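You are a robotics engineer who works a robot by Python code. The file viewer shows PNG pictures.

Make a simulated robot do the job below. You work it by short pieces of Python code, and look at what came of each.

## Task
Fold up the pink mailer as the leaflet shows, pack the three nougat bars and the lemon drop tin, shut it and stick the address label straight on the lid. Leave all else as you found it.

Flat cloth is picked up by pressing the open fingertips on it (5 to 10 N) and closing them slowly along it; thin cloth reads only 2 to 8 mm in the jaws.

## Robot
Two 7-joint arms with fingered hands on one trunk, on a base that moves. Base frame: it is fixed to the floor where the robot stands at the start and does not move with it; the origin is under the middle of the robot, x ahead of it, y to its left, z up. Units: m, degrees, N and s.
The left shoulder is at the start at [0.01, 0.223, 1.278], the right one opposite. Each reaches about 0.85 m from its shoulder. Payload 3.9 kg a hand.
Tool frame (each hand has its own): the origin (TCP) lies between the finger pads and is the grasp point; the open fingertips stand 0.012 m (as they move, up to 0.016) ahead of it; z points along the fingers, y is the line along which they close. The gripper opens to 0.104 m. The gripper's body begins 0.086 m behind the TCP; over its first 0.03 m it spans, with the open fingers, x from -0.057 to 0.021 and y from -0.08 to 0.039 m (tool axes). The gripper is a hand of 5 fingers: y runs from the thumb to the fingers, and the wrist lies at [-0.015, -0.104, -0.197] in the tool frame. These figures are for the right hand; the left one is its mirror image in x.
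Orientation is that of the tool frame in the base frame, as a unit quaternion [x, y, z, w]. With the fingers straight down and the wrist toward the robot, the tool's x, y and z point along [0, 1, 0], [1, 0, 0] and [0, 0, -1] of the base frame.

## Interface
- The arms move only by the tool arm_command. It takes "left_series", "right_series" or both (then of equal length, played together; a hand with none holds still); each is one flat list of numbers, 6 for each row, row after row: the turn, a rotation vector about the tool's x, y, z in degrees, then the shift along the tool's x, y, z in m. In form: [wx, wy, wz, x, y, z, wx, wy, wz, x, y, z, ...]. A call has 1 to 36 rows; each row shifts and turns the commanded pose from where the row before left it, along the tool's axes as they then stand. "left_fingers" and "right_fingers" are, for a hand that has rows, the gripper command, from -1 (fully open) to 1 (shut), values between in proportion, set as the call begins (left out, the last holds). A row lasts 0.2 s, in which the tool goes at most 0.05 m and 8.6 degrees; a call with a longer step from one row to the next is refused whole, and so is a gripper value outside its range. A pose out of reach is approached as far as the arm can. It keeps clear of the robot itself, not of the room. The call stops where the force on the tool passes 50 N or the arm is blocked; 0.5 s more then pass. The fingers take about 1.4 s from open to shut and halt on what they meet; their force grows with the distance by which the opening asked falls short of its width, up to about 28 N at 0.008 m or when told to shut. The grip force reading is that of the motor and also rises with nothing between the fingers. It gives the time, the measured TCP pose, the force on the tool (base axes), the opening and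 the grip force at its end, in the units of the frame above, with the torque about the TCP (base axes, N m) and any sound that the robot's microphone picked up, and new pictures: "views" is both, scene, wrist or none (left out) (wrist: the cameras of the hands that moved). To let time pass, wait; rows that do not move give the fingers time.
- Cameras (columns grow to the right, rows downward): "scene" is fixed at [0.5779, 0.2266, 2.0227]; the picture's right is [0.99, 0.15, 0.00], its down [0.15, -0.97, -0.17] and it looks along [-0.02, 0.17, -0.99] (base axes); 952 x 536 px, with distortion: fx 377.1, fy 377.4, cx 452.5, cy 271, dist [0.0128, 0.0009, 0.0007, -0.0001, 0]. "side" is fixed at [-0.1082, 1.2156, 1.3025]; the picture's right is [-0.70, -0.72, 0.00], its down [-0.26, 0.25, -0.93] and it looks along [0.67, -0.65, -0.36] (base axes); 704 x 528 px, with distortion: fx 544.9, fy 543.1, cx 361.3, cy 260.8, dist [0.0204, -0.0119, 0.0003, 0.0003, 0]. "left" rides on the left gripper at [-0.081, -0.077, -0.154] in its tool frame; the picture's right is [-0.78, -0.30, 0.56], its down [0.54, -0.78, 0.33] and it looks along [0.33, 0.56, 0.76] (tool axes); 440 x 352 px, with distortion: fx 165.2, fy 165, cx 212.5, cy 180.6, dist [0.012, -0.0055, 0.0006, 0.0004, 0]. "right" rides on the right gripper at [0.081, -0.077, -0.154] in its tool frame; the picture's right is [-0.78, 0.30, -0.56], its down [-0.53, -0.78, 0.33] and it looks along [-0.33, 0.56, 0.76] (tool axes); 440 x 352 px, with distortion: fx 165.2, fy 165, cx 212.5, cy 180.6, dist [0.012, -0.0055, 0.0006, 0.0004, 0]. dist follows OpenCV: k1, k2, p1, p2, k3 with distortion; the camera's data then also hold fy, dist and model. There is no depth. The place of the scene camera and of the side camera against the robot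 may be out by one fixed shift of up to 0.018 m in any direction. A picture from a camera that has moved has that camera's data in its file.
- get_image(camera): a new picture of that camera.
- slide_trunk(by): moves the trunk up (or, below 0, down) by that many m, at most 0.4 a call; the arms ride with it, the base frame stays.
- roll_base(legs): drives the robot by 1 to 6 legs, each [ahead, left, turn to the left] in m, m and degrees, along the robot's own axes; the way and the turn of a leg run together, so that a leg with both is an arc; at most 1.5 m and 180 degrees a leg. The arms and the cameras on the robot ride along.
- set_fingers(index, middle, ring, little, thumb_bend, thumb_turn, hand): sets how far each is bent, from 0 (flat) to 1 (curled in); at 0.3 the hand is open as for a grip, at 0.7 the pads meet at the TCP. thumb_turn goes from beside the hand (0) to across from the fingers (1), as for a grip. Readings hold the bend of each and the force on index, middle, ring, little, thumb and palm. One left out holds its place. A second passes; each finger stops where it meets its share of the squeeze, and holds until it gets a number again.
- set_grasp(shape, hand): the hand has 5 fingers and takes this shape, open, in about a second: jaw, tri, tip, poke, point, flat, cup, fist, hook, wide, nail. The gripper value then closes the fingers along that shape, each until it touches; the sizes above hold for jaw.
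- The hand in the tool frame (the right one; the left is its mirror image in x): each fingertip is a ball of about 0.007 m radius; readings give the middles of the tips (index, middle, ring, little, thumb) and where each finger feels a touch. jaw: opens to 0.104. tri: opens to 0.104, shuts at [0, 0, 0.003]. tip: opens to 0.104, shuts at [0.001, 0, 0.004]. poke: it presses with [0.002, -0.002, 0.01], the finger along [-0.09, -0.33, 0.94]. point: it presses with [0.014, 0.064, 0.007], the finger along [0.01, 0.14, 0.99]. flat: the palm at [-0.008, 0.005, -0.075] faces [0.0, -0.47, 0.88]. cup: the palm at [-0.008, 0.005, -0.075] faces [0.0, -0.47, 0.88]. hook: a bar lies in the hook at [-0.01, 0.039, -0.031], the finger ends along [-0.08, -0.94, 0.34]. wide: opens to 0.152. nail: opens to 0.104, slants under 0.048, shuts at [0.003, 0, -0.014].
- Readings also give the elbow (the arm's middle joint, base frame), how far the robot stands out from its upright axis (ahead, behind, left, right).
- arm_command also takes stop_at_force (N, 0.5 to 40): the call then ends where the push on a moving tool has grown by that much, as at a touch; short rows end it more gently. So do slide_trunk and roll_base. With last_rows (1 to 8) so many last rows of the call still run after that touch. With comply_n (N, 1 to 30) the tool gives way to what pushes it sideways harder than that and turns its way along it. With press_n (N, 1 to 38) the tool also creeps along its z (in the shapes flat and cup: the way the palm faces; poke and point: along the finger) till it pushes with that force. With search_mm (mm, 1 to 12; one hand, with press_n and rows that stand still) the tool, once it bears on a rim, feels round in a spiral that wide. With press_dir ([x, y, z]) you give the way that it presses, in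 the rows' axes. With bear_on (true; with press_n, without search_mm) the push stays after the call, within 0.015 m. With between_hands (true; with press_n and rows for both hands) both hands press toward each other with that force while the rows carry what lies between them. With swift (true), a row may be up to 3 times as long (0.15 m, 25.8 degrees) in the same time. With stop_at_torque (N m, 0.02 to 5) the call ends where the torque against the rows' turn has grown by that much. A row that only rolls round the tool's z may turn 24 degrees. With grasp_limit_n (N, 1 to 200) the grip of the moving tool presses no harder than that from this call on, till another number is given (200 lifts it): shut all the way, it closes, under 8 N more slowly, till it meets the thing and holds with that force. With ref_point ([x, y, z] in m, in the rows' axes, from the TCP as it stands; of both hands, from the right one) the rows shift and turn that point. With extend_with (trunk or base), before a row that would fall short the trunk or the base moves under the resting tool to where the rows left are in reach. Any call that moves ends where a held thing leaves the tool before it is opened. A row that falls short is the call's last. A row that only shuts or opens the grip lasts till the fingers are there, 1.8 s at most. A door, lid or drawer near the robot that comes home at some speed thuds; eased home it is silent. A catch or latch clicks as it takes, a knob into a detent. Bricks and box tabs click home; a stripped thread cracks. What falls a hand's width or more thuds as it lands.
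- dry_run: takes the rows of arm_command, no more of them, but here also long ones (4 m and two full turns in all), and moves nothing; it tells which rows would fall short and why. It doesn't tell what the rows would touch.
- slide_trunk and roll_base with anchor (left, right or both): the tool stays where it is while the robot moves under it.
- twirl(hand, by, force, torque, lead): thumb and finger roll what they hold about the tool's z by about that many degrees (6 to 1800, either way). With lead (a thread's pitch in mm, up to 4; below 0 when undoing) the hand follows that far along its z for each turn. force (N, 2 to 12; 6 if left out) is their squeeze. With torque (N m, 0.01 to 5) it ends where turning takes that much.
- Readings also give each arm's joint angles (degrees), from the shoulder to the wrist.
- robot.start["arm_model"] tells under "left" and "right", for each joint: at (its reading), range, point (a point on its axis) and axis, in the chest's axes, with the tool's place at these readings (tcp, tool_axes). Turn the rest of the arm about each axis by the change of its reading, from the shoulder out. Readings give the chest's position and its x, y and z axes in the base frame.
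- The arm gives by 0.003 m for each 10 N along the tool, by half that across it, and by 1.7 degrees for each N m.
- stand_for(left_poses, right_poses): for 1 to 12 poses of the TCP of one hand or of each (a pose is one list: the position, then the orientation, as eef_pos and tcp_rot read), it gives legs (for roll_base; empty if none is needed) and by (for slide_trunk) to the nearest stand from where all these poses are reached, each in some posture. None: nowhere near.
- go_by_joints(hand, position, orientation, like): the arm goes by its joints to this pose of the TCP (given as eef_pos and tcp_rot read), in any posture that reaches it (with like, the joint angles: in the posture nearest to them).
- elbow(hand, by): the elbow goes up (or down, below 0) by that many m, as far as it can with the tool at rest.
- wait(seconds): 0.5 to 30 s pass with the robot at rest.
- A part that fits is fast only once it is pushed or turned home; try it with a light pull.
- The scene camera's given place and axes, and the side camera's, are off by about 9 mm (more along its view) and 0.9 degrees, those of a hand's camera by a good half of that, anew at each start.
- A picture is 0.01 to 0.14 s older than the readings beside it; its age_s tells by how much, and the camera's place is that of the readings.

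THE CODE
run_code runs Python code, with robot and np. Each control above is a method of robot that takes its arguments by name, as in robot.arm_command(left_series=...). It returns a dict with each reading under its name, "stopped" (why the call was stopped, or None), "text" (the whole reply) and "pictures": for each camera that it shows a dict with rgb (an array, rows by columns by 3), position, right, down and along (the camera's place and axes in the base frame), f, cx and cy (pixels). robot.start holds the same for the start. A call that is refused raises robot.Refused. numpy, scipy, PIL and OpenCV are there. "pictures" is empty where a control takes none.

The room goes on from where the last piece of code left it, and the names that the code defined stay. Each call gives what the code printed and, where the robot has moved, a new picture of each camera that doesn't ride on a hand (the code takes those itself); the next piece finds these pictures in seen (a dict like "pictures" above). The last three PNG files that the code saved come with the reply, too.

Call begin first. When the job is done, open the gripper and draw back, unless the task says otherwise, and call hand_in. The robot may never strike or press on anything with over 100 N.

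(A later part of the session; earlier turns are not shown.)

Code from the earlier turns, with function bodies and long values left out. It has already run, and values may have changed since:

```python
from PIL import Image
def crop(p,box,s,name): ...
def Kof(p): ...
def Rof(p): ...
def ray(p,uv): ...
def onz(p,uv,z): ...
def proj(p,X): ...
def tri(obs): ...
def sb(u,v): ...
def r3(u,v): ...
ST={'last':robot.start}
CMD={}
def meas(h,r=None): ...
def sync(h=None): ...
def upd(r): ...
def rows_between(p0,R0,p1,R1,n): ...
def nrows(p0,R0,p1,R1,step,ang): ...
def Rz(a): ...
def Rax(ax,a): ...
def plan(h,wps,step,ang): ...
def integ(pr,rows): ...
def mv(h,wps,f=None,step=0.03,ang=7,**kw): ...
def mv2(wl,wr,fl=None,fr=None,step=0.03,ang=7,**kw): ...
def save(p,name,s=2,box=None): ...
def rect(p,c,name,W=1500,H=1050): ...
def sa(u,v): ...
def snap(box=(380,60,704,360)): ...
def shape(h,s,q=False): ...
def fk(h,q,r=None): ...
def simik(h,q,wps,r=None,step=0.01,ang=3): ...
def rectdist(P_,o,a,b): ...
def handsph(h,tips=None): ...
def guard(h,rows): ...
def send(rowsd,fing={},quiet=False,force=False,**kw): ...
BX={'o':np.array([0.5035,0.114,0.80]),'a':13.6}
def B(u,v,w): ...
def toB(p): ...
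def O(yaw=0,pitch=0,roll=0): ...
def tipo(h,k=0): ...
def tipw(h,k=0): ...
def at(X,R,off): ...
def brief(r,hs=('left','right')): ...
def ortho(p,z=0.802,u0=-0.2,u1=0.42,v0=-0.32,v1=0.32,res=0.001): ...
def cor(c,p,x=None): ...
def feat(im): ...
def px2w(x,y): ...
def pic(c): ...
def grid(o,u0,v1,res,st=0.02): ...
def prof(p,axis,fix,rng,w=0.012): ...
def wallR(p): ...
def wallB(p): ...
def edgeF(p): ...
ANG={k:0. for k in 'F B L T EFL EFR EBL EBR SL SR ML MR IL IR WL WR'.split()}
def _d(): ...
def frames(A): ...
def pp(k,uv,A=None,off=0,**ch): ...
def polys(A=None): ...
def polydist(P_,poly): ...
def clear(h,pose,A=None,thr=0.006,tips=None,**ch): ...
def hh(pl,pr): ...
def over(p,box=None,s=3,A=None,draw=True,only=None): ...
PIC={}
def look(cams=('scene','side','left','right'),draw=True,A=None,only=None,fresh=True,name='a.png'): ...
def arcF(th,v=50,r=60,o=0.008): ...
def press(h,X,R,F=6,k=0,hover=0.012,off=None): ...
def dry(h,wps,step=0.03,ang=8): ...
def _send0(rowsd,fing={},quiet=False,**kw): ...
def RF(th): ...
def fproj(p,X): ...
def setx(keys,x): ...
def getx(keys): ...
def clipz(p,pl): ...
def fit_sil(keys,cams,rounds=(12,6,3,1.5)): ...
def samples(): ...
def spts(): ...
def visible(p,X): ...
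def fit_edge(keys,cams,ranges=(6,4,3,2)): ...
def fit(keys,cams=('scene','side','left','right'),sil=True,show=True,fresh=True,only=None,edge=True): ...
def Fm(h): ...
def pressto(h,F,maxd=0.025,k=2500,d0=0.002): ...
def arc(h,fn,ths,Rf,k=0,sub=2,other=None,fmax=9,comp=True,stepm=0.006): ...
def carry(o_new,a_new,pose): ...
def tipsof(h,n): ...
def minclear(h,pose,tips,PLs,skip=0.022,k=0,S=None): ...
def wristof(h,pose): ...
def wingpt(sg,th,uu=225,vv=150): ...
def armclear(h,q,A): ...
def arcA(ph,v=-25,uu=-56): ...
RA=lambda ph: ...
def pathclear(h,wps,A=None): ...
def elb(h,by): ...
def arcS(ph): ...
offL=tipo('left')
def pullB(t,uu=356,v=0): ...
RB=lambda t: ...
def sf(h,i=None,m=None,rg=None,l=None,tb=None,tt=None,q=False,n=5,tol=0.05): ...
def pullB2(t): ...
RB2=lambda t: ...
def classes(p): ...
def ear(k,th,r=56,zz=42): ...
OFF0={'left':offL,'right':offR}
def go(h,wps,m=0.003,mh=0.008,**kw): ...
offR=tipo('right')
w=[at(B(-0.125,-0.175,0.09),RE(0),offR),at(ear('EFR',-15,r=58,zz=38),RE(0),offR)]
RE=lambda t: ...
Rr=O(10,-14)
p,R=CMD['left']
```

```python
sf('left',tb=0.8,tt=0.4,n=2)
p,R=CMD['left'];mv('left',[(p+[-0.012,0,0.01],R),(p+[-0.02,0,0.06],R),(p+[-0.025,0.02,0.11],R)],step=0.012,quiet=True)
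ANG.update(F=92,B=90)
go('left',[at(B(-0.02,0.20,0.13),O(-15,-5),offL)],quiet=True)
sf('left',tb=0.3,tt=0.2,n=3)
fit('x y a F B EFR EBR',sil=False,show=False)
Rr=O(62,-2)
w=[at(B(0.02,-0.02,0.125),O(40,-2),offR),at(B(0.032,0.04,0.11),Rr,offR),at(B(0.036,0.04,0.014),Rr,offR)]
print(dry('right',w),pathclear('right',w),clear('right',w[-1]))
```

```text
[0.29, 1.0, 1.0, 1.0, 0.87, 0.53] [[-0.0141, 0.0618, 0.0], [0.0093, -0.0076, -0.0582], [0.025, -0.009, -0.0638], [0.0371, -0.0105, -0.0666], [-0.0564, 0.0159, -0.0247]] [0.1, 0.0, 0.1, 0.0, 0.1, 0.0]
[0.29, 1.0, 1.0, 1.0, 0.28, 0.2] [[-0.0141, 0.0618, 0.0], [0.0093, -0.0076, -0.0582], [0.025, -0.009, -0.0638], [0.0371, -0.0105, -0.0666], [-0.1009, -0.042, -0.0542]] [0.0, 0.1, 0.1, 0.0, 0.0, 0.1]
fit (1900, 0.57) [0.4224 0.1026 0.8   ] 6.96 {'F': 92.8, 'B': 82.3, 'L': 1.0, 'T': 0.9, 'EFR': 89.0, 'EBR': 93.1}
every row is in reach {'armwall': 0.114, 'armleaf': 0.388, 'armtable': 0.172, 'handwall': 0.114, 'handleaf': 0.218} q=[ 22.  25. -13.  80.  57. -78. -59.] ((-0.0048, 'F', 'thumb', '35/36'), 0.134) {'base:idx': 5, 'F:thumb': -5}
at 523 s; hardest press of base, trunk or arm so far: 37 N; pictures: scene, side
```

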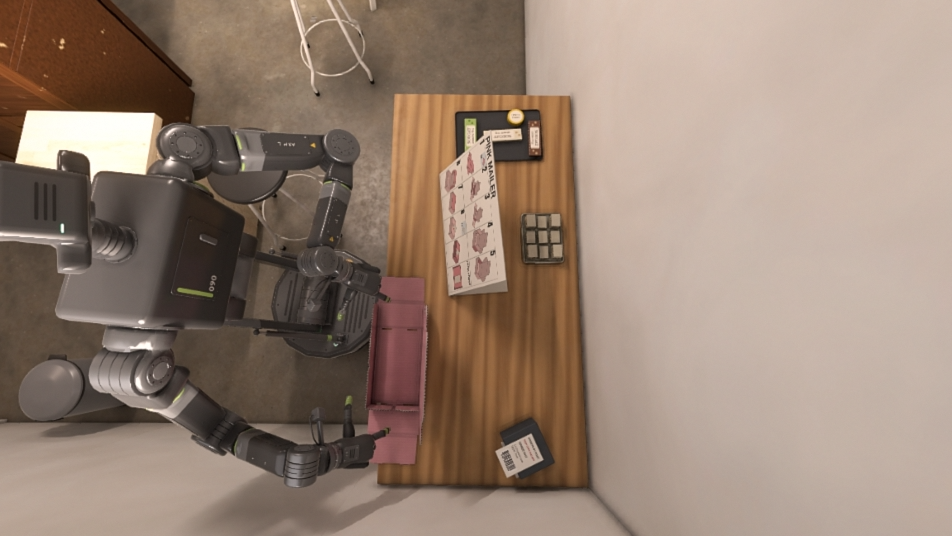

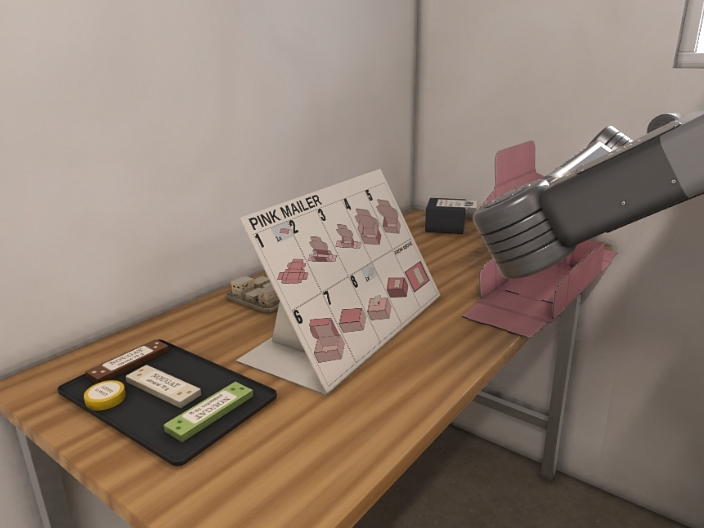

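```python
fit('B L',sil=False,show=False,fresh=False)
sf('right',tb=0.8,tt=0.4,n=3);offR=tipo('right')
Rr=O(63,-2)
w=[at(B(0.02,-0.02,0.125),O(40,-2),offR),at(B(0.028,0.04,0.11),Rr,offR),at(B(0.03,0.04,0.03),Rr,offR),at(B(0.037,0.04,0.013),Rr,offR),(None,None,3)]
go('right',w,m=0.0,step=0.02,quiet=True)
pressto('right',14,k=1600)
sf('right',tb=0.36,tt=0.36,n=3)
r=upd(robot.wait(seconds=2));print(r['right_bend'],toB(tipw('right',4)),r['right_finger forces'])
ANG['F']=84;fit('x y a F B',show=False)
offL=tipo('left');OFF0['left']=offL
Rl=O(5,-12)
for th in (0,30,60,90,128):
    ps=at(ear('EBL',th,r=58,zz=42),Rl,offL);print(th,clear('left',ps,EBL=th),hh(ps,meas('right')))
w=[at(B(0.03,0.215,0.12),Rl,offL),at(B(0.10,0.215,0.075),Rl,offL),at(ear('EBL',-8,r=90,zz=44),Rl,offL),at(ear('EBL',-8,r=60,zz=44),Rl,offL)]
print(dry('left',w),pathclear('left',w))
```

```text
fit (1871, 0.5) [0.4224 0.1026 0.8   ] 6.96 {'F': 92.8, 'B': 77.6, 'L': 7.7, 'T': 0.9, 'EFR': 89.0, 'EBR': 93.1}
[0.29, 1.0, 1.0, 1.0, 0.8, 0.44] [[0.0134, 0.062, -0.0001], [-0.0096, -0.007, -0.0565], [-0.0245, -0.0099, -0.0629], [-0.0367, -0.0099, -0.0672], [0.0694, -0.0039, -0.0194]] [0.0, 0.0, 0.0, 0.0, 0.0, 0.0]
t=534.0   R tcpB=[ 0.021 -0.023  0.007] idxB=[0.0357 0.0408 0.0071] F=[-2.3 -5.  14. ] ff=[13.5, 0.0, 0.0, 0.1, 0.0, 0.1] q=[ 22  24 -13  77  60 -77 -63] elw=0.22
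[0.29, 1.0, 1.0, 1.0, 0.33, 0.38] [[0.0155, 0.0636, -0.0003], [-0.0096, -0.007, -0.0565], [-0.0245, -0.0099, -0.0629], [-0.0367, -0.0099, -0.0672], [0.0802, -0.0172, -0.0249]] [13.5, 0.1, 0.0, 0.0, 0.0, 0.1]
[0.28, 1.0, 1.0, 1.0, 0.33, 0.35] [-0.0711 -0.0137  0.0396] [13.3, 0.0, 0.0, 0.0, 1.1, 0.0]
fit (1832, 0.54) [0.4218 0.1042 0.8   ] 6.95 {'F': 81.3, 'B': 77.4, 'L': 7.7, 'T': 0.9, 'EFR': 89.0, 'EBR': 93.1}
0 {'EBL:idx': -4} 0.069
30 {'EBL:idx': -3} 0.081
60 {'EBL:idx': -1} 0.082
90 {'EBL:idx': 0} 0.07
128 {'EBL:idx': 0} 0.039
every row is in reach {'armwall': 0.489, 'armleaf': 0.234, 'armtable': 0.222, 'handwall': 0.413, 'handleaf': 0.057} q=[ 55.   9. -77.  79.  30. -83.  77.] ((0.0043, 'EBL', 'idx', '25/26'), 0.072)
at 537 s; hardest press of base, trunk or arm so far: 37 N; pictures: scene, side
```

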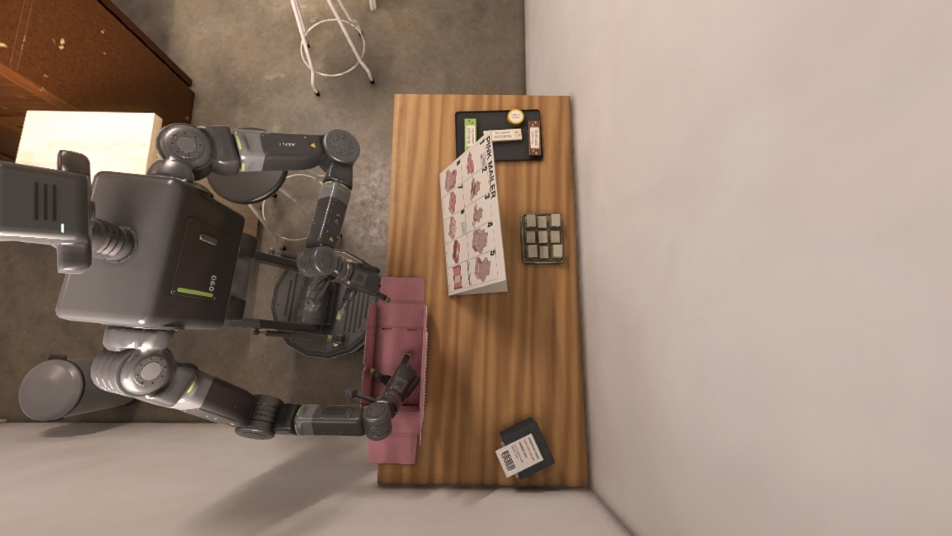

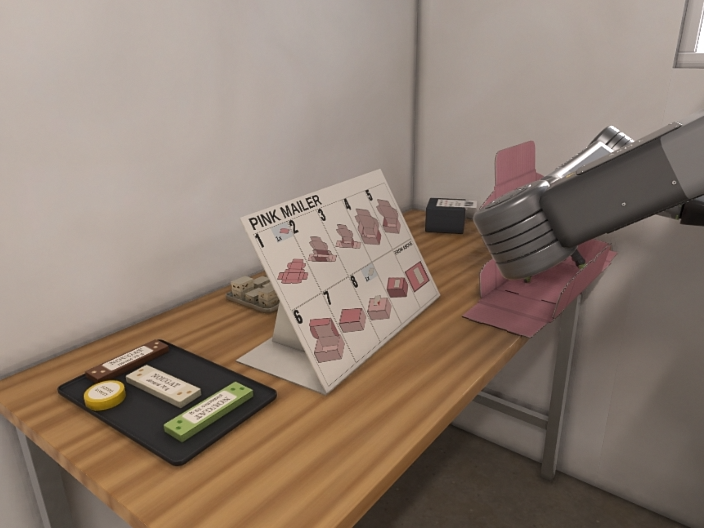

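```python
go('left',w[:2],quiet=True)
ANG.update(B=82,L=2)
fit('x y a F B L',sil=False)
```

```text
fit (1670, 0.51) [0.4224 0.1021 0.8   ] 7.07 {'F': 81.3, 'B': 84.3, 'L': -1.9, 'T': 0.9, 'EFR': 89.0, 'EBR': 93.1}
at 539 s; hardest press of base, trunk or arm so far: 37 N; pictures: scene, side, a.png
```

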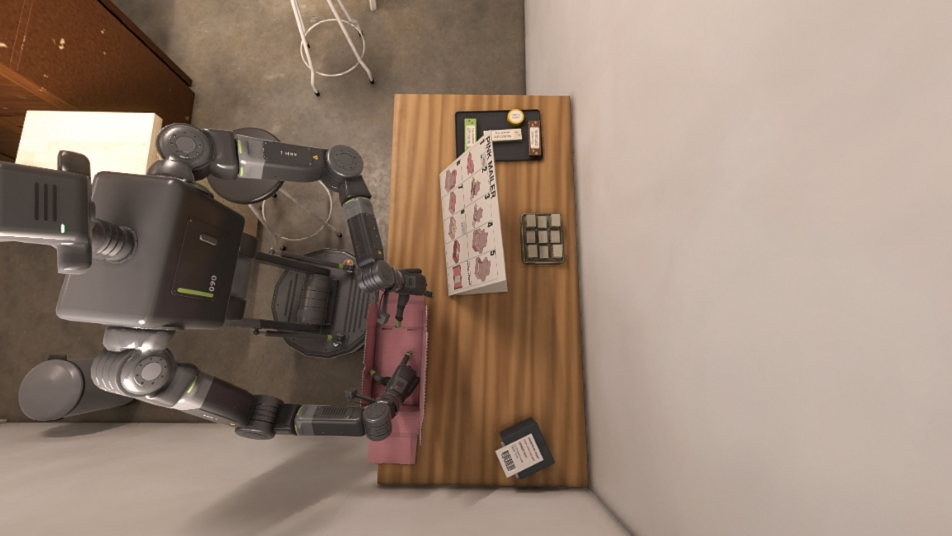

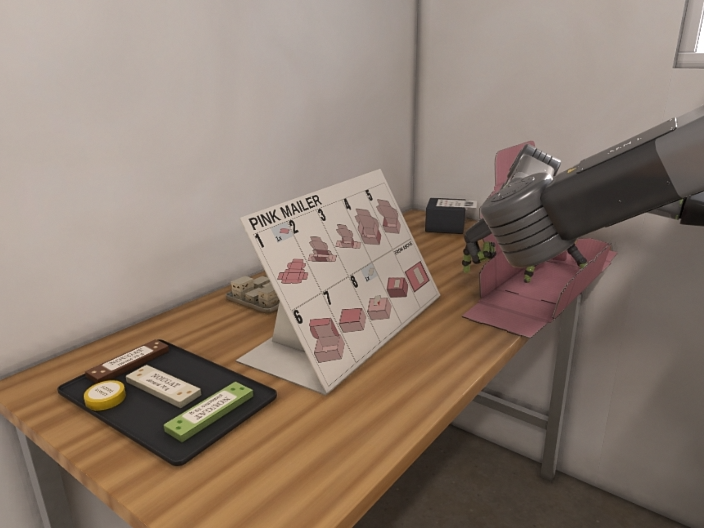

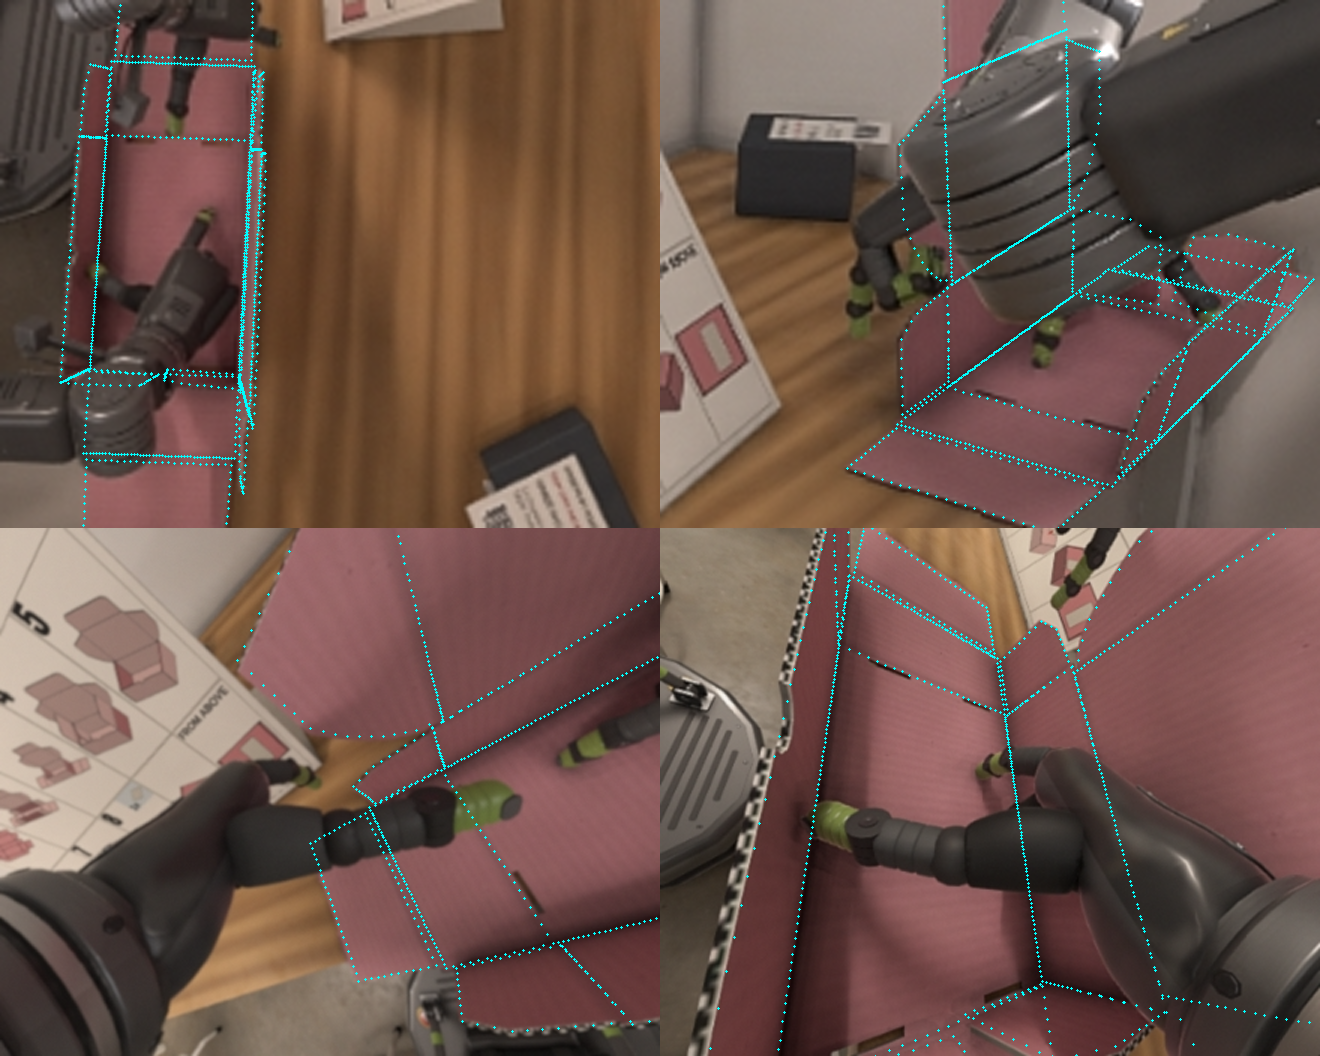

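```python
Rl=O(0,-13)
go('left',[at(ear('EBL',-8,r=90,zz=44),Rl,offL),at(ear('EBL',-8,r=60,zz=44),Rl,offL)],m=0,step=0.015,quiet=True)
arc('left',lambda t:ear('EBL',t,r=58,zz=43),[0,20,45,70,95,112,126],lambda t:Rl,other='right',comp=False,sub=3,fmax=5)
mv('left',[at(ear('EBL',t,r=58,zz=43),Rl,offL) for t in (110,90,70)]+[at(B(0.02,0.17,0.12),Rl,offL)],step=0.012,quiet=True)
ANG['EBL']=88
RE=lambda t:O(-10-max(t,0)*0.25,8-max(t,0)*0.07)
for th in (0,30,60,90,128):
    ps=at(ear('EFL',th,r=58,zz=38),RE(th),offL);print(th,clear('left',ps,EFL=th),hh(ps,meas('right')))
w=[at(B(-0.07,0.18,0.12),RE(0),offL),at(B(-0.12,0.175,0.09),RE(0),offL),at(ear('EFL',-15,r=58,zz=38),RE(0),offL)]
print(dry('left',w+[at(ear('EFL',t,r=58,zz=38),RE(t),offL) for t in (30,60,90,120)]),pathclear('left',w))
```

```text
0 tip [ 90. 177.  41.] err [ 1.  1. -2.] F [0.1 0.1 0.4] [0.1, 0.1, 0.0, 0.1, 0.0] ('o', array([-1.5, -5.4, 13.9])) []
20 tip [ 70. 174.  42.] err [ 1. -0. -3.] F [ 1.  -0.1 -0.1] [1.0, 0.1, 0.0, 0.1, 0.0] ('o', array([-2. , -5.2, 13.8])) []
45 tip [ 48. 164.  44.] err [ 2.  0. -3.] F [ 1.1  0.2 -0. ] [1.1, 0.0, 0.1, 0.0, 0.1] ('o', array([-2.4, -5.1, 14.3])) []
70 tip [ 31. 145.  46.] err [ 1.  0. -3.] F [ 0.8  1.2 -0.4] [0.9, 0.0, 0.0, 0.1, 0.0] ('o', array([-1.6, -4.7, 14. ])) []
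95 tip [ 24. 120.  47.] err [ 1. -0. -2.] F [0.1 0.8 0.6] [0.9, 0.0, 0.1, 0.1, 0.1] ('o', array([-1.5, -5.1, 13.1])) []
112 tip [ 25. 103.  46.] err [ 0. -0. -3.] F [-0.   0.7  0.4] [0.7, 0.1, 0.1, 0.1, 0.0] ('o', array([-1.5, -4.6, 13.6])) []
126 tip [30. 90. 45.] err [ 0.  0. -4.] F [-0.1  0.7 -0.1] [1.0, 0.1, 0.0, 0.0, 0.1] ('o', array([-0.7, -5.1, 13.4])) []
0 {'EFL:idx': 0} 0.172
30 {'EFL:idx': 0} 0.15
60 {'EFL:idx': 0} 0.123
90 {'EFL:idx': 0} 0.093
128 {'EFL:idx': 0} 0.071
every row is in reach {'armwall': 0.504, 'armleaf': 0.324, 'armtable': 0.215, 'handwall': 0.423, 'handleaf': 0.195} q=[  63.   17. -102.  103.   25.  -60.   69.] ((0.0145, 'EFL', 'idx', '27/28'), 0.111)
at 556 s; hardest press of base, trunk or arm so far: 37 N; pictures: scene, side
```

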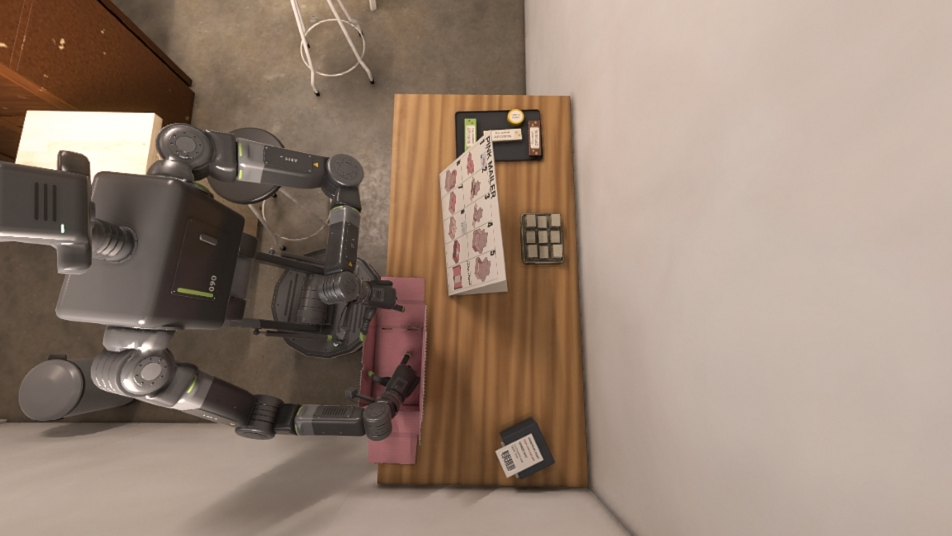

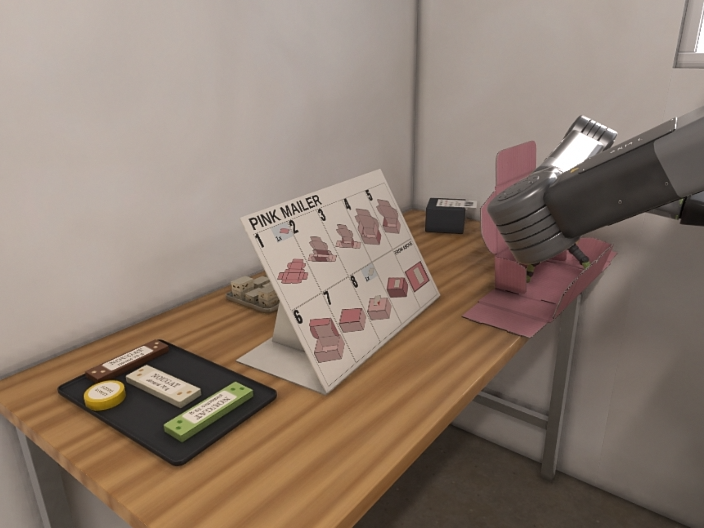

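```python
go('left',w,quiet=True)
arc('left',lambda t:ear('EFL',t,r=58,zz=38),[-3,20,45,70,95,112,127],RE,other='right',comp=False,sub=3,fmax=5)
mv('left',[at(ear('EFL',t,r=58,zz=38),RE(t),offL) for t in (110,90,70)]+[at(B(-0.05,0.20,0.11),RE(40),offL)],step=0.012,quiet=True)
ANG['EFL']=88;fit('x y a F B EFL EBL',sil=False)
```

```text
-3 tip [-92. 174.  39.] err [ 2. -1.  2.] F [-0.3 -0.1 -0.3] [0.4, 0.0, 0.1, 0.0, 0.0] ('o', array([-0.7, -4.3, 13. ])) []
20 tip [-72. 174.  42.] err [-2. -0.  1.] F [-1.3  0.1 -0.4] [1.2, 0.1, 0.1, 0.0, 0.0] ('o', array([ 0.4, -4.8, 13. ])) []
45 tip [-47. 163.  45.] err [ 1. -1.  1.] F [-0.5  0.8 -0.2] [0.9, 0.0, 0.0, 0.0, 0.0] ('o', array([-0.5, -4.7, 13.4])) []
70 tip [-31. 144.  48.] err [ 1. -1.  1.] F [-0.2  0.8 -0.6] [0.7, 0.1, 0.0, 0.0, 0.1] ('o', array([-0.8, -4.2, 13.5])) []
95 tip [-25. 119.  48.] err [-1. -1.  1.] F [-0.3  0.6  0.2] [0.5, 0.0, 0.0, 0.0, 0.1] ('o', array([-0.6, -4.3, 13.3])) []
112 tip [-27. 102.  48.] err [-1. -1.  1.] F [-0.   0.9  0. ] [0.7, 0.0, 0.0, 0.0, 0.1] ('o', array([-1.1, -4.8, 13. ])) []
t=570.6 STOP stopped in row 6 (right hand): the held thing left the tool; the commanded pose is now the measured one  L tcpB=[-0.068  0.14   0.048] idxB=[-0.0316  0.0886  0.0462] F=[0.2 0.8 0. ] ff=[0.9, 0.0, 0.1, 0.1, 0.0, 0.0] q=[  64   15 -102  102   27  -60   67]
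127 tip [-32.  89.  46.] err [ 1. -0. -0.] F [0.3 0.8 0. ] [0.9, 0.0, 0.1, 0.1, 0.0] ('o', array([-1.6, -5.2, 13.4])) []
halt
fit (1809, 0.51) [0.4217 0.1032 0.8   ] 6.85 {'F': 75.9, 'B': 84.9, 'L': -1.9, 'T': 0.9, 'EFL': 83.0, 'EFR': 89.0, 'EBL': 85.4, 'EBR': 93.1}
at 574 s; hardest press of base, trunk or arm so far: 37 N; pictures: scene, side, a.png
```

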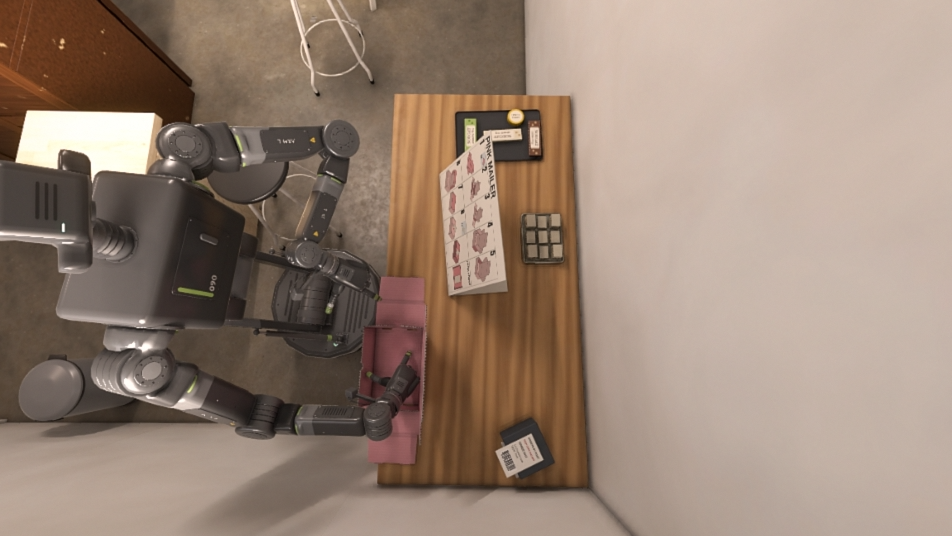

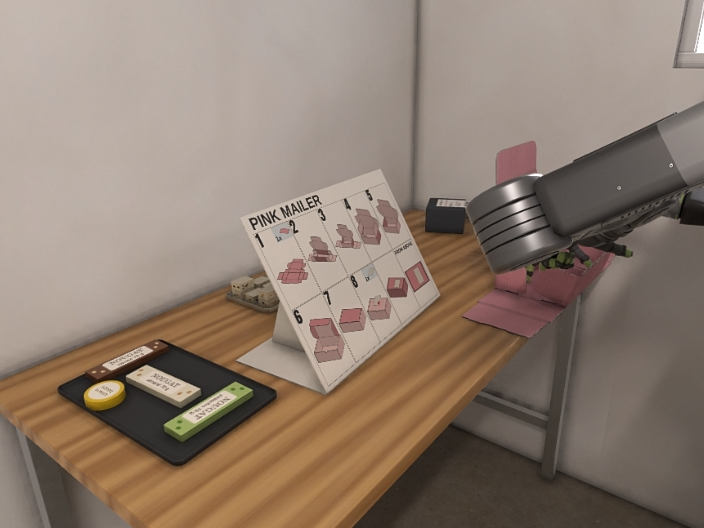

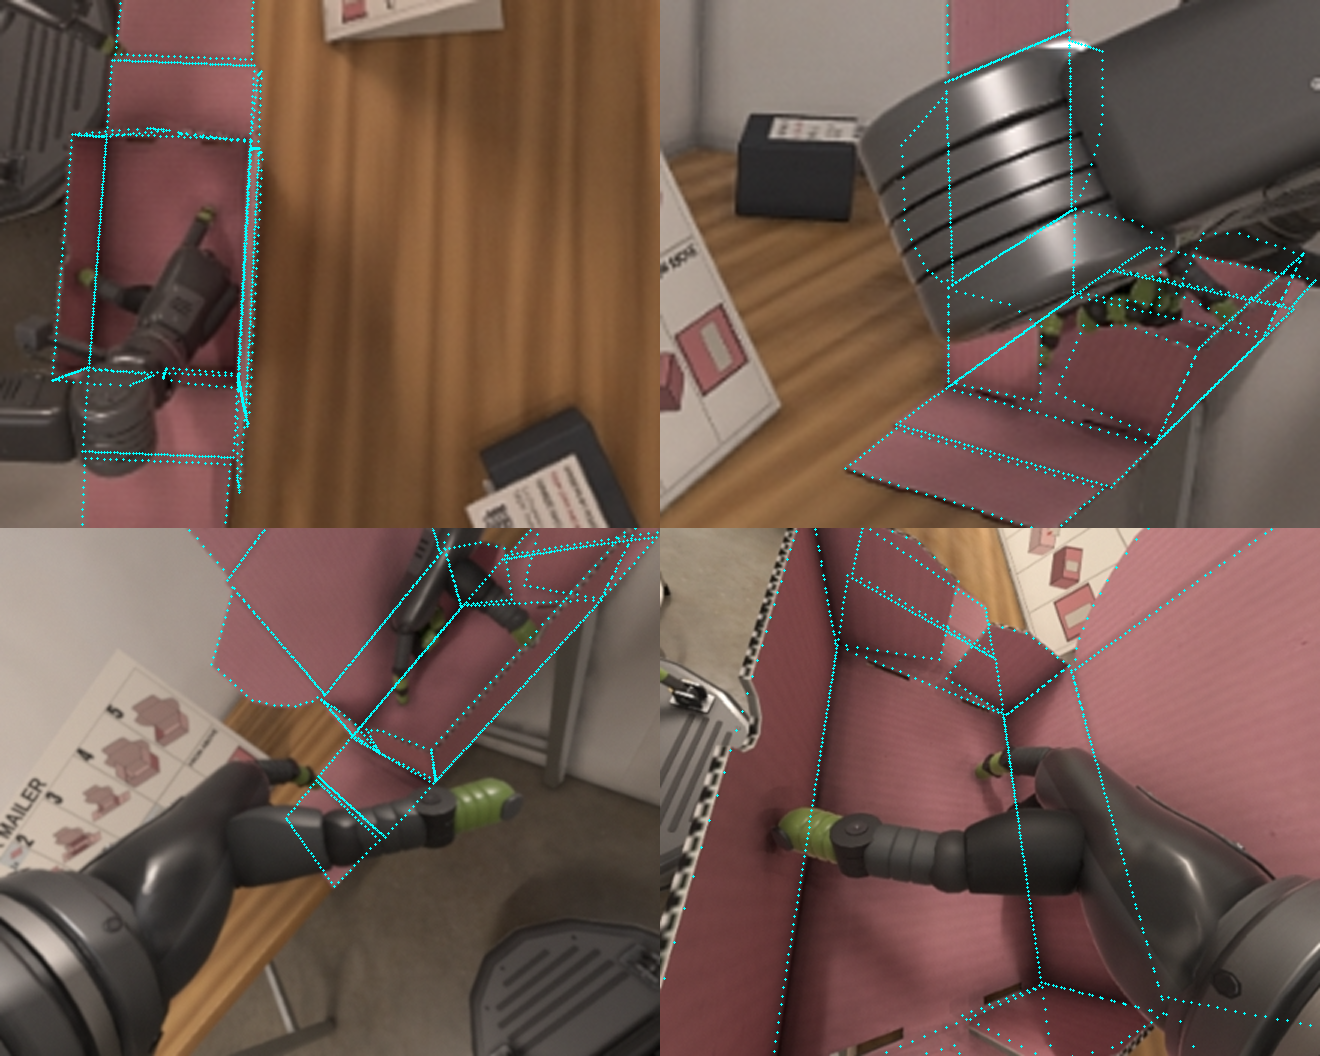

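```python
sf('right',tb=0.85,tt=0.5,n=2)
go('left',[at(B(-0.06,0.25,0.11),O(-20,5),offL)],quiet=True)
sf('left',0,tb=1,tt=0.8,n=4);r=upd(robot.wait(seconds=1));offL=tipo('left');OFF0['left']=offL
ANG['F']=90;fit('x y a F B',sil=False,show=False)
def side(n,th,uu=-62,r=135,**k):
    s=1 if n=='L' else -1
    d={'S'+n:th,'M'+n:0,'I'+n:0};d.update(k)
    return pp('I'+n,(uu,s*(120.5+r)),off=-0.008,**d)
print(edgeF(side('L',0)))
uS=lambda t:-63+min(max(t-5,0),25)*1.2
RS=lambda t:O(-15,18-max(t,0)*0.15)
for th in (0,15,30,60,90):
    ps=at(side('L',th,uS(th)),RS(th),offL);print(th,clear('left',ps,SL=th),hh(ps,meas('right')))
w=[at(B(-0.11,0.255,0.06),RS(0),offL),at(B(-0.105,0.255,-0.025),RS(0),offL),at(B(-0.066,0.255,-0.022),RS(0),offL)]
print(pathclear('left',w),dry('left',w+[at(side('L',t,uS(t)),RS(t),offL) for t in (0,30,60,90)]))
```

```text
[0.28, 1.0, 1.0, 1.0, 0.37, 0.51] [[0.0166, 0.0628, 0.0004], [-0.0096, -0.007, -0.0565], [-0.0245, -0.0099, -0.0629], [-0.0367, -0.0099, -0.0672], [0.0655, -0.0094, -0.0148]] [2.2, 0.0, 0.0, 0.0, 0.0, 0.1]
[0.02, 1.0, 1.0, 1.0, 1.0, 0.83] [[-0.0109, 0.0928, -0.0201], [0.0093, -0.0076, -0.0582], [0.025, -0.009, -0.0638], [0.0371, -0.0105, -0.0666], [-0.0225, 0.0331, -0.0277]] [0.0, 0.1, 0.0, 0.0, 0.0, 0.0]
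fit (1671, 0.51) [0.4221 0.1026 0.8   ] 7.04 {'F': 89.7, 'B': 85.0, 'L': -1.9, 'T': 0.9, 'EFL': 83.0, 'EFR': 89.0, 'EBL': 85.4, 'EBR': 93.1}
-0.009732845901487118
0 {'IL:idx': -4, 'table:idx': 4} 0.222
15 {'IL:idx': -6} 0.215
30 {'IL:idx': -10} 0.202
60 {'IL:idx': -1} 0.17
90 {'IL:idx': 0} 0.129
((0.0067, 'table', 'idx', '31/32'), 0.221) every row is in reach {'armwall': 0.507, 'armleaf': 0.323, 'armtable': 0.208, 'handwall': 0.427, 'handleaf': 0.186} q=[ 54.  13. -95. 120.  11. -98.  90.]
at 580 s; hardest press of base, trunk or arm so far: 37 N; pictures: scene, side
```

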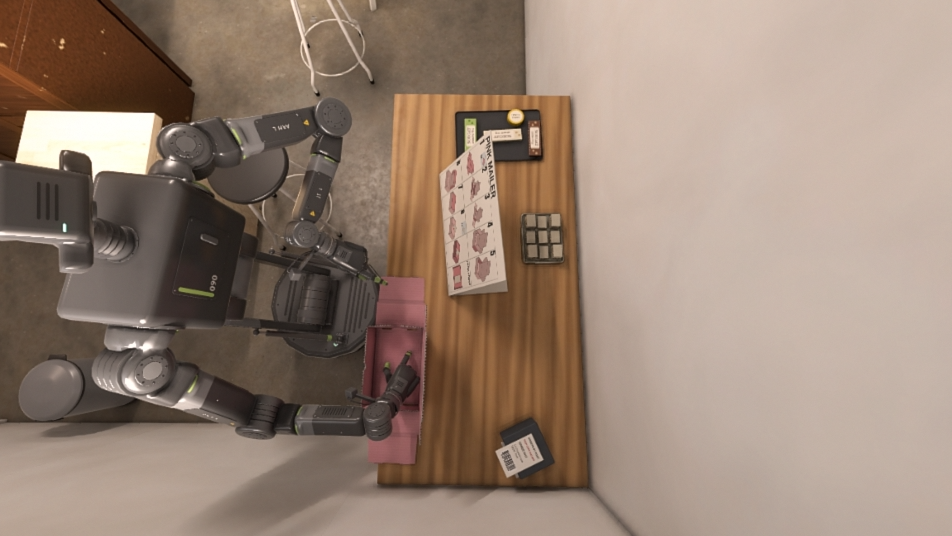

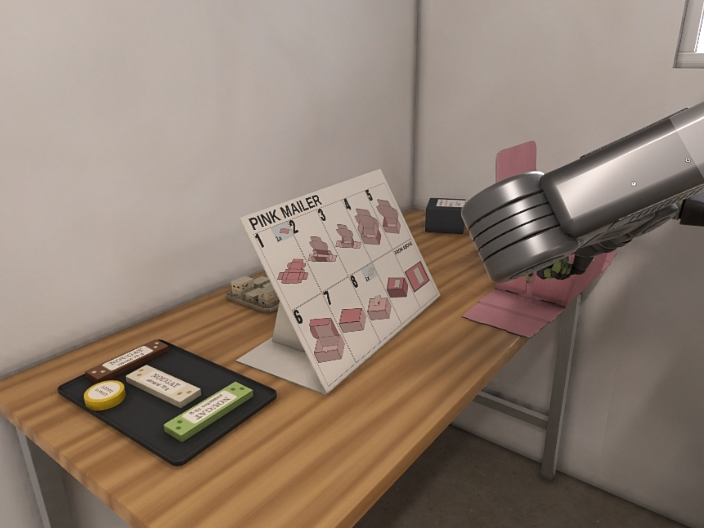

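```python
mv('right',[(None,None,3)],quiet=True);pressto('right',14,k=1600);print(ST['last']['right_bend'])
RS=lambda t:O(-15,24-max(t,0)*0.15)
uS=lambda t:-62+min(max(t-6,0),24)*1.0
w=[at(B(-0.11,0.255,0.06),RS(0),offL),at(B(-0.105,0.255,-0.022),RS(0),offL),at(B(-0.0635,0.255,-0.018),RS(0),offL)]
go('left',w,step=0.015,quiet=True)
arc('left',lambda t:side('L',t,uS(t)),[-2,8,18,30,50,70,85],RS,other='right',comp=False,sub=3,fmax=6)
ANG.update(SL=80,ML=3,IL=3);fit('x y a SL ML IL F B',sil=False)
```

```text
!dev under load right 0.0128 3.3 11.2
  !dev under load right 0.014 3.7 14.5
t=583.5   R tcpB=[ 0.023 -0.023  0.004] idxB=[0.038  0.0427 0.008 ] F=[-1.1 -5.7 14.1] ff=[13.1, 0.0, 0.0, 0.1, 0.0, 0.0] q=[ 22  24 -12  75  62 -76 -65] elw=0.22
[0.26, 1.0, 1.0, 1.0, 0.87, 0.55]
-2 tip [-63. 256. -10.] err [-1.  1.  2.] F [0.1 0.1 0.1] [0.1, 0.0, 0.0, 0.0, 0.1] ('o', array([-1.1, -4.1, 10.8])) []
8 tip [-59. 255.  15.] err [ 1. -0.  4.] F [-0.4  0.1 -0.3] [1.2, 0.1, 0.0, 0.0, 0.0] ('o', array([-0.7, -2.9,  8.8])) []
18 tip [-50. 260.  31.] err [ 0.  9. -4.] F [-0.2  0.7 -0.9] [0.9, 0.1, 0.0, 0.0, 0.0] ('o', array([ 0. , -1.6,  5.7])) []
30 tip [-42. 250.  50.] err [ -4.   9. -12.] F [-0.3  0.6 -0.6] [0.9, 0.0, 0.1, 0.0, 0.0] ('o', array([ 0.2, -1.3,  4.5])) []
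50 tip [-39. 215.  95.] err [-1.  1. -4.] F [-0.1  0.8 -0.3] [0.7, 0.1, 0.0, 0.1, 0.1] ('o', array([ 0.2, -0. ,  5.1])) []
70 tip [-44. 167. 124.] err [-6. -7. -1.] F [-0.2  0.8 -0. ] [1.0, 0.0, 0.0, 0.0, 0.1] ('o', array([ 0.1, -0.3,  5.3])) []
85 tip [-44. 133. 128.] err [-6. -7. -7.] F [0.  0.7 0.2] [1.0, 0.0, 0.0, 0.0, 0.0] ('o', array([ 0.1, -0.1,  5. ])) []
fit (1723, 0.52) [0.4266 0.1176 0.8   ] 3.6 {'F': 82.9, 'B': 85.8, 'L': -1.9, 'T': 0.9, 'EFL': 83.0, 'EFR': 89.0, 'EBL': 85.4, 'EBR': 93.1, 'SL': 88.6, 'ML': 8.1, 'IL': 353.2}
at 608 s; hardest press of base, trunk or arm so far: 37 N; pictures: scene, side, a.png
```

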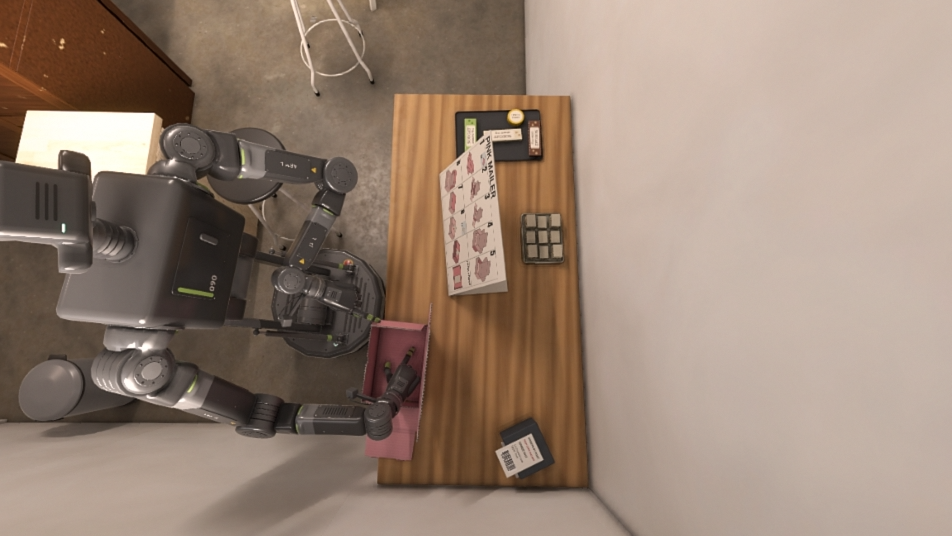

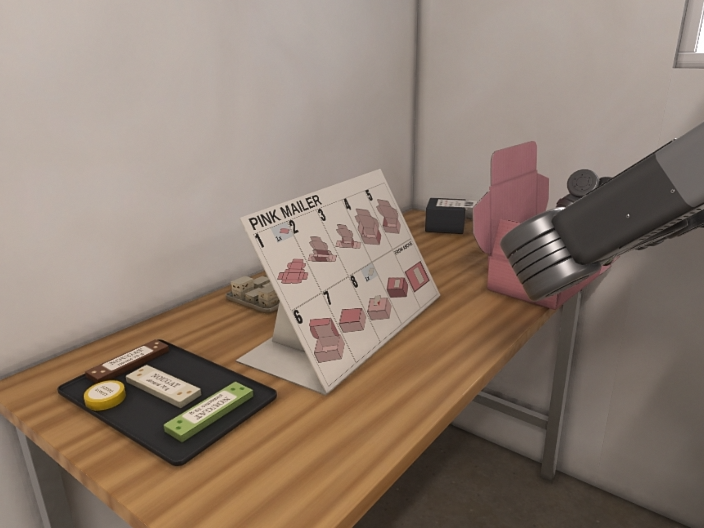

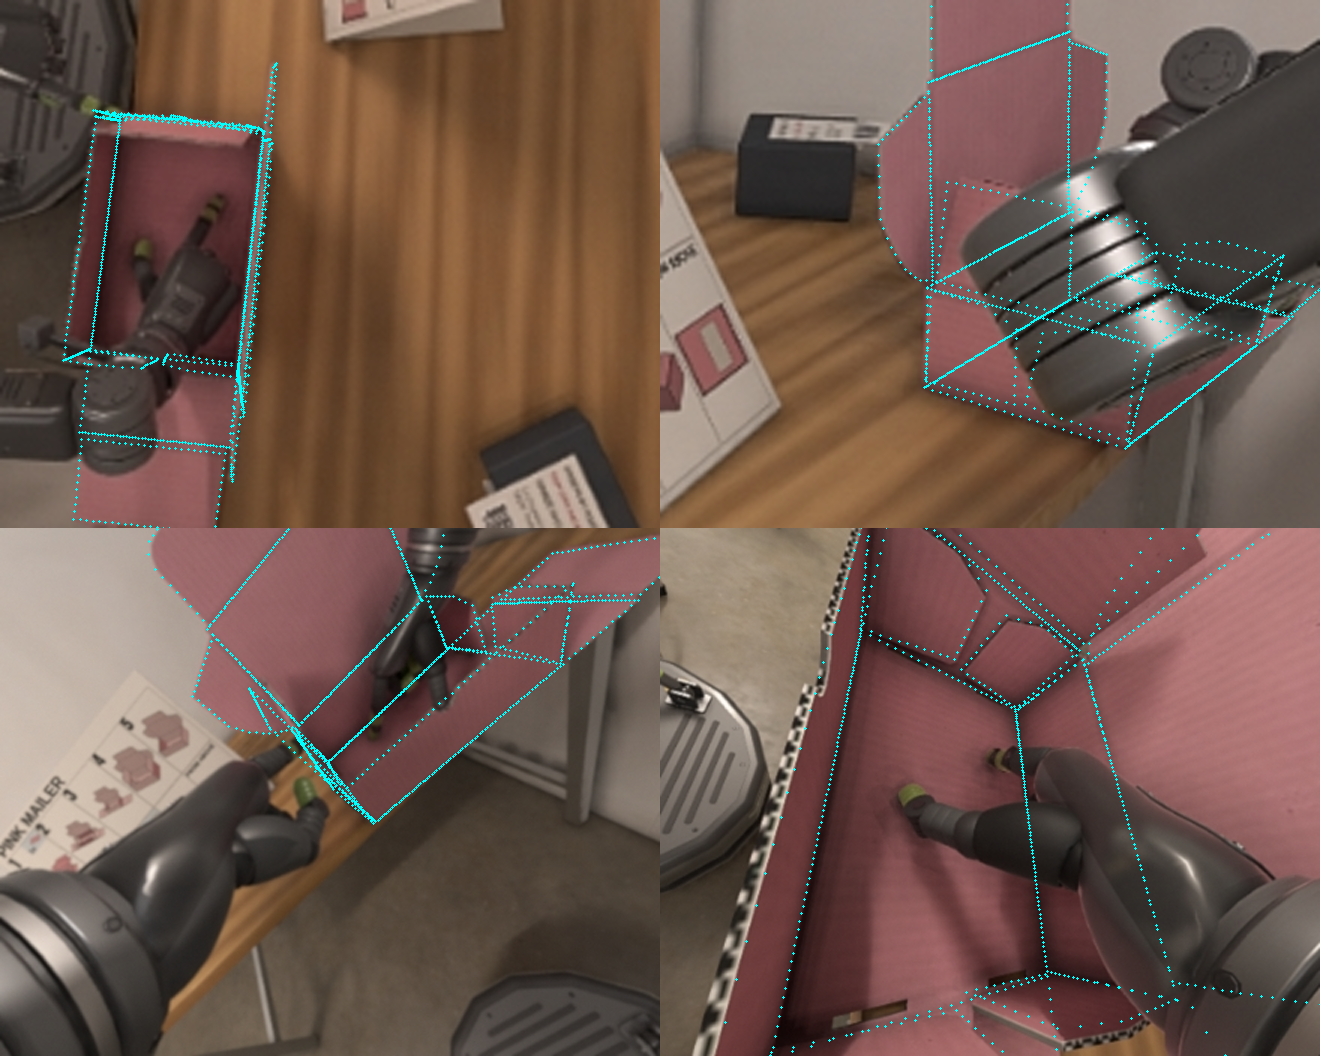

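```python
def setx(keys,x):
    for k,v in zip(keys,x):
        if k in 'xyz': o=BX['o'].copy();o['xyz'.index(k)]=v/1000;BX['o']=o
        elif k=='a': BX['a']=v/3
        elif k in('RL','RR'): ANG['M'+k[1]]=ANG['I'+k[1]]=v/2
        else: ANG[k]=v
def getx(keys): return np.array([BX['o']['xyz'.index(k)]*1000 if k in 'xyz' else BX['a']*3 if k=='a' else ANG['M'+k[1]]+ANG['I'+k[1]] if k in('RL','RR') else ANG.get(k,0) for k in keys],float)
ANG.update(SL=89,ML=3,IL=3,EFL=90,EBL=90,F=90)
mv('left',[at(side('L',t,-40),RS(t),offL) for t in (80,65,50,40)]+[at(B(-0.10,0.25,0.12),RS(40),offL)],step=0.015,quiet=True)
sync('right');p,R=CMD['right'];mv('right',[(p+[0,0,0.02],R),(p+[-0.012,0,0.05],R),(p+[-0.015,-0.01,0.12],R)],step=0.012,quiet=True)
ANG.update(SL=58,ML=0,IL=0)
go('right',[(B(-0.05,-0.12,0.14),O(15,0))],quiet=True)
shape('right','point',q=True);shape('left','point',q=True)
fit('x y a SL',show=False);fit('x y a SL RL F B EFR EBR',sil=False,fresh=False)
```

```text
fit (1697, 0.56) [0.4259 0.118  0.8   ] 3.67 {'F': 90.0, 'B': 85.8, 'L': -1.9, 'T': 0.9, 'EFL': 90.0, 'EFR': 89.0, 'EBL': 90.0, 'EBR': 93.1, 'SL': 57.7}
fit (1780, 0.54) [0.4257 0.1184 0.8   ] 3.62 {'F': 85.0, 'B': 85.6, 'L': -1.9, 'T': 0.9, 'EFL': 90.0, 'EFR': 88.6, 'EBL': 90.0, 'EBR': 89.9, 'SL': 55.7, 'ML': 3.0, 'IL': 3.0}
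at 621 s; hardest press of base, trunk or arm so far: 37 N; pictures: scene, side, a.png
```

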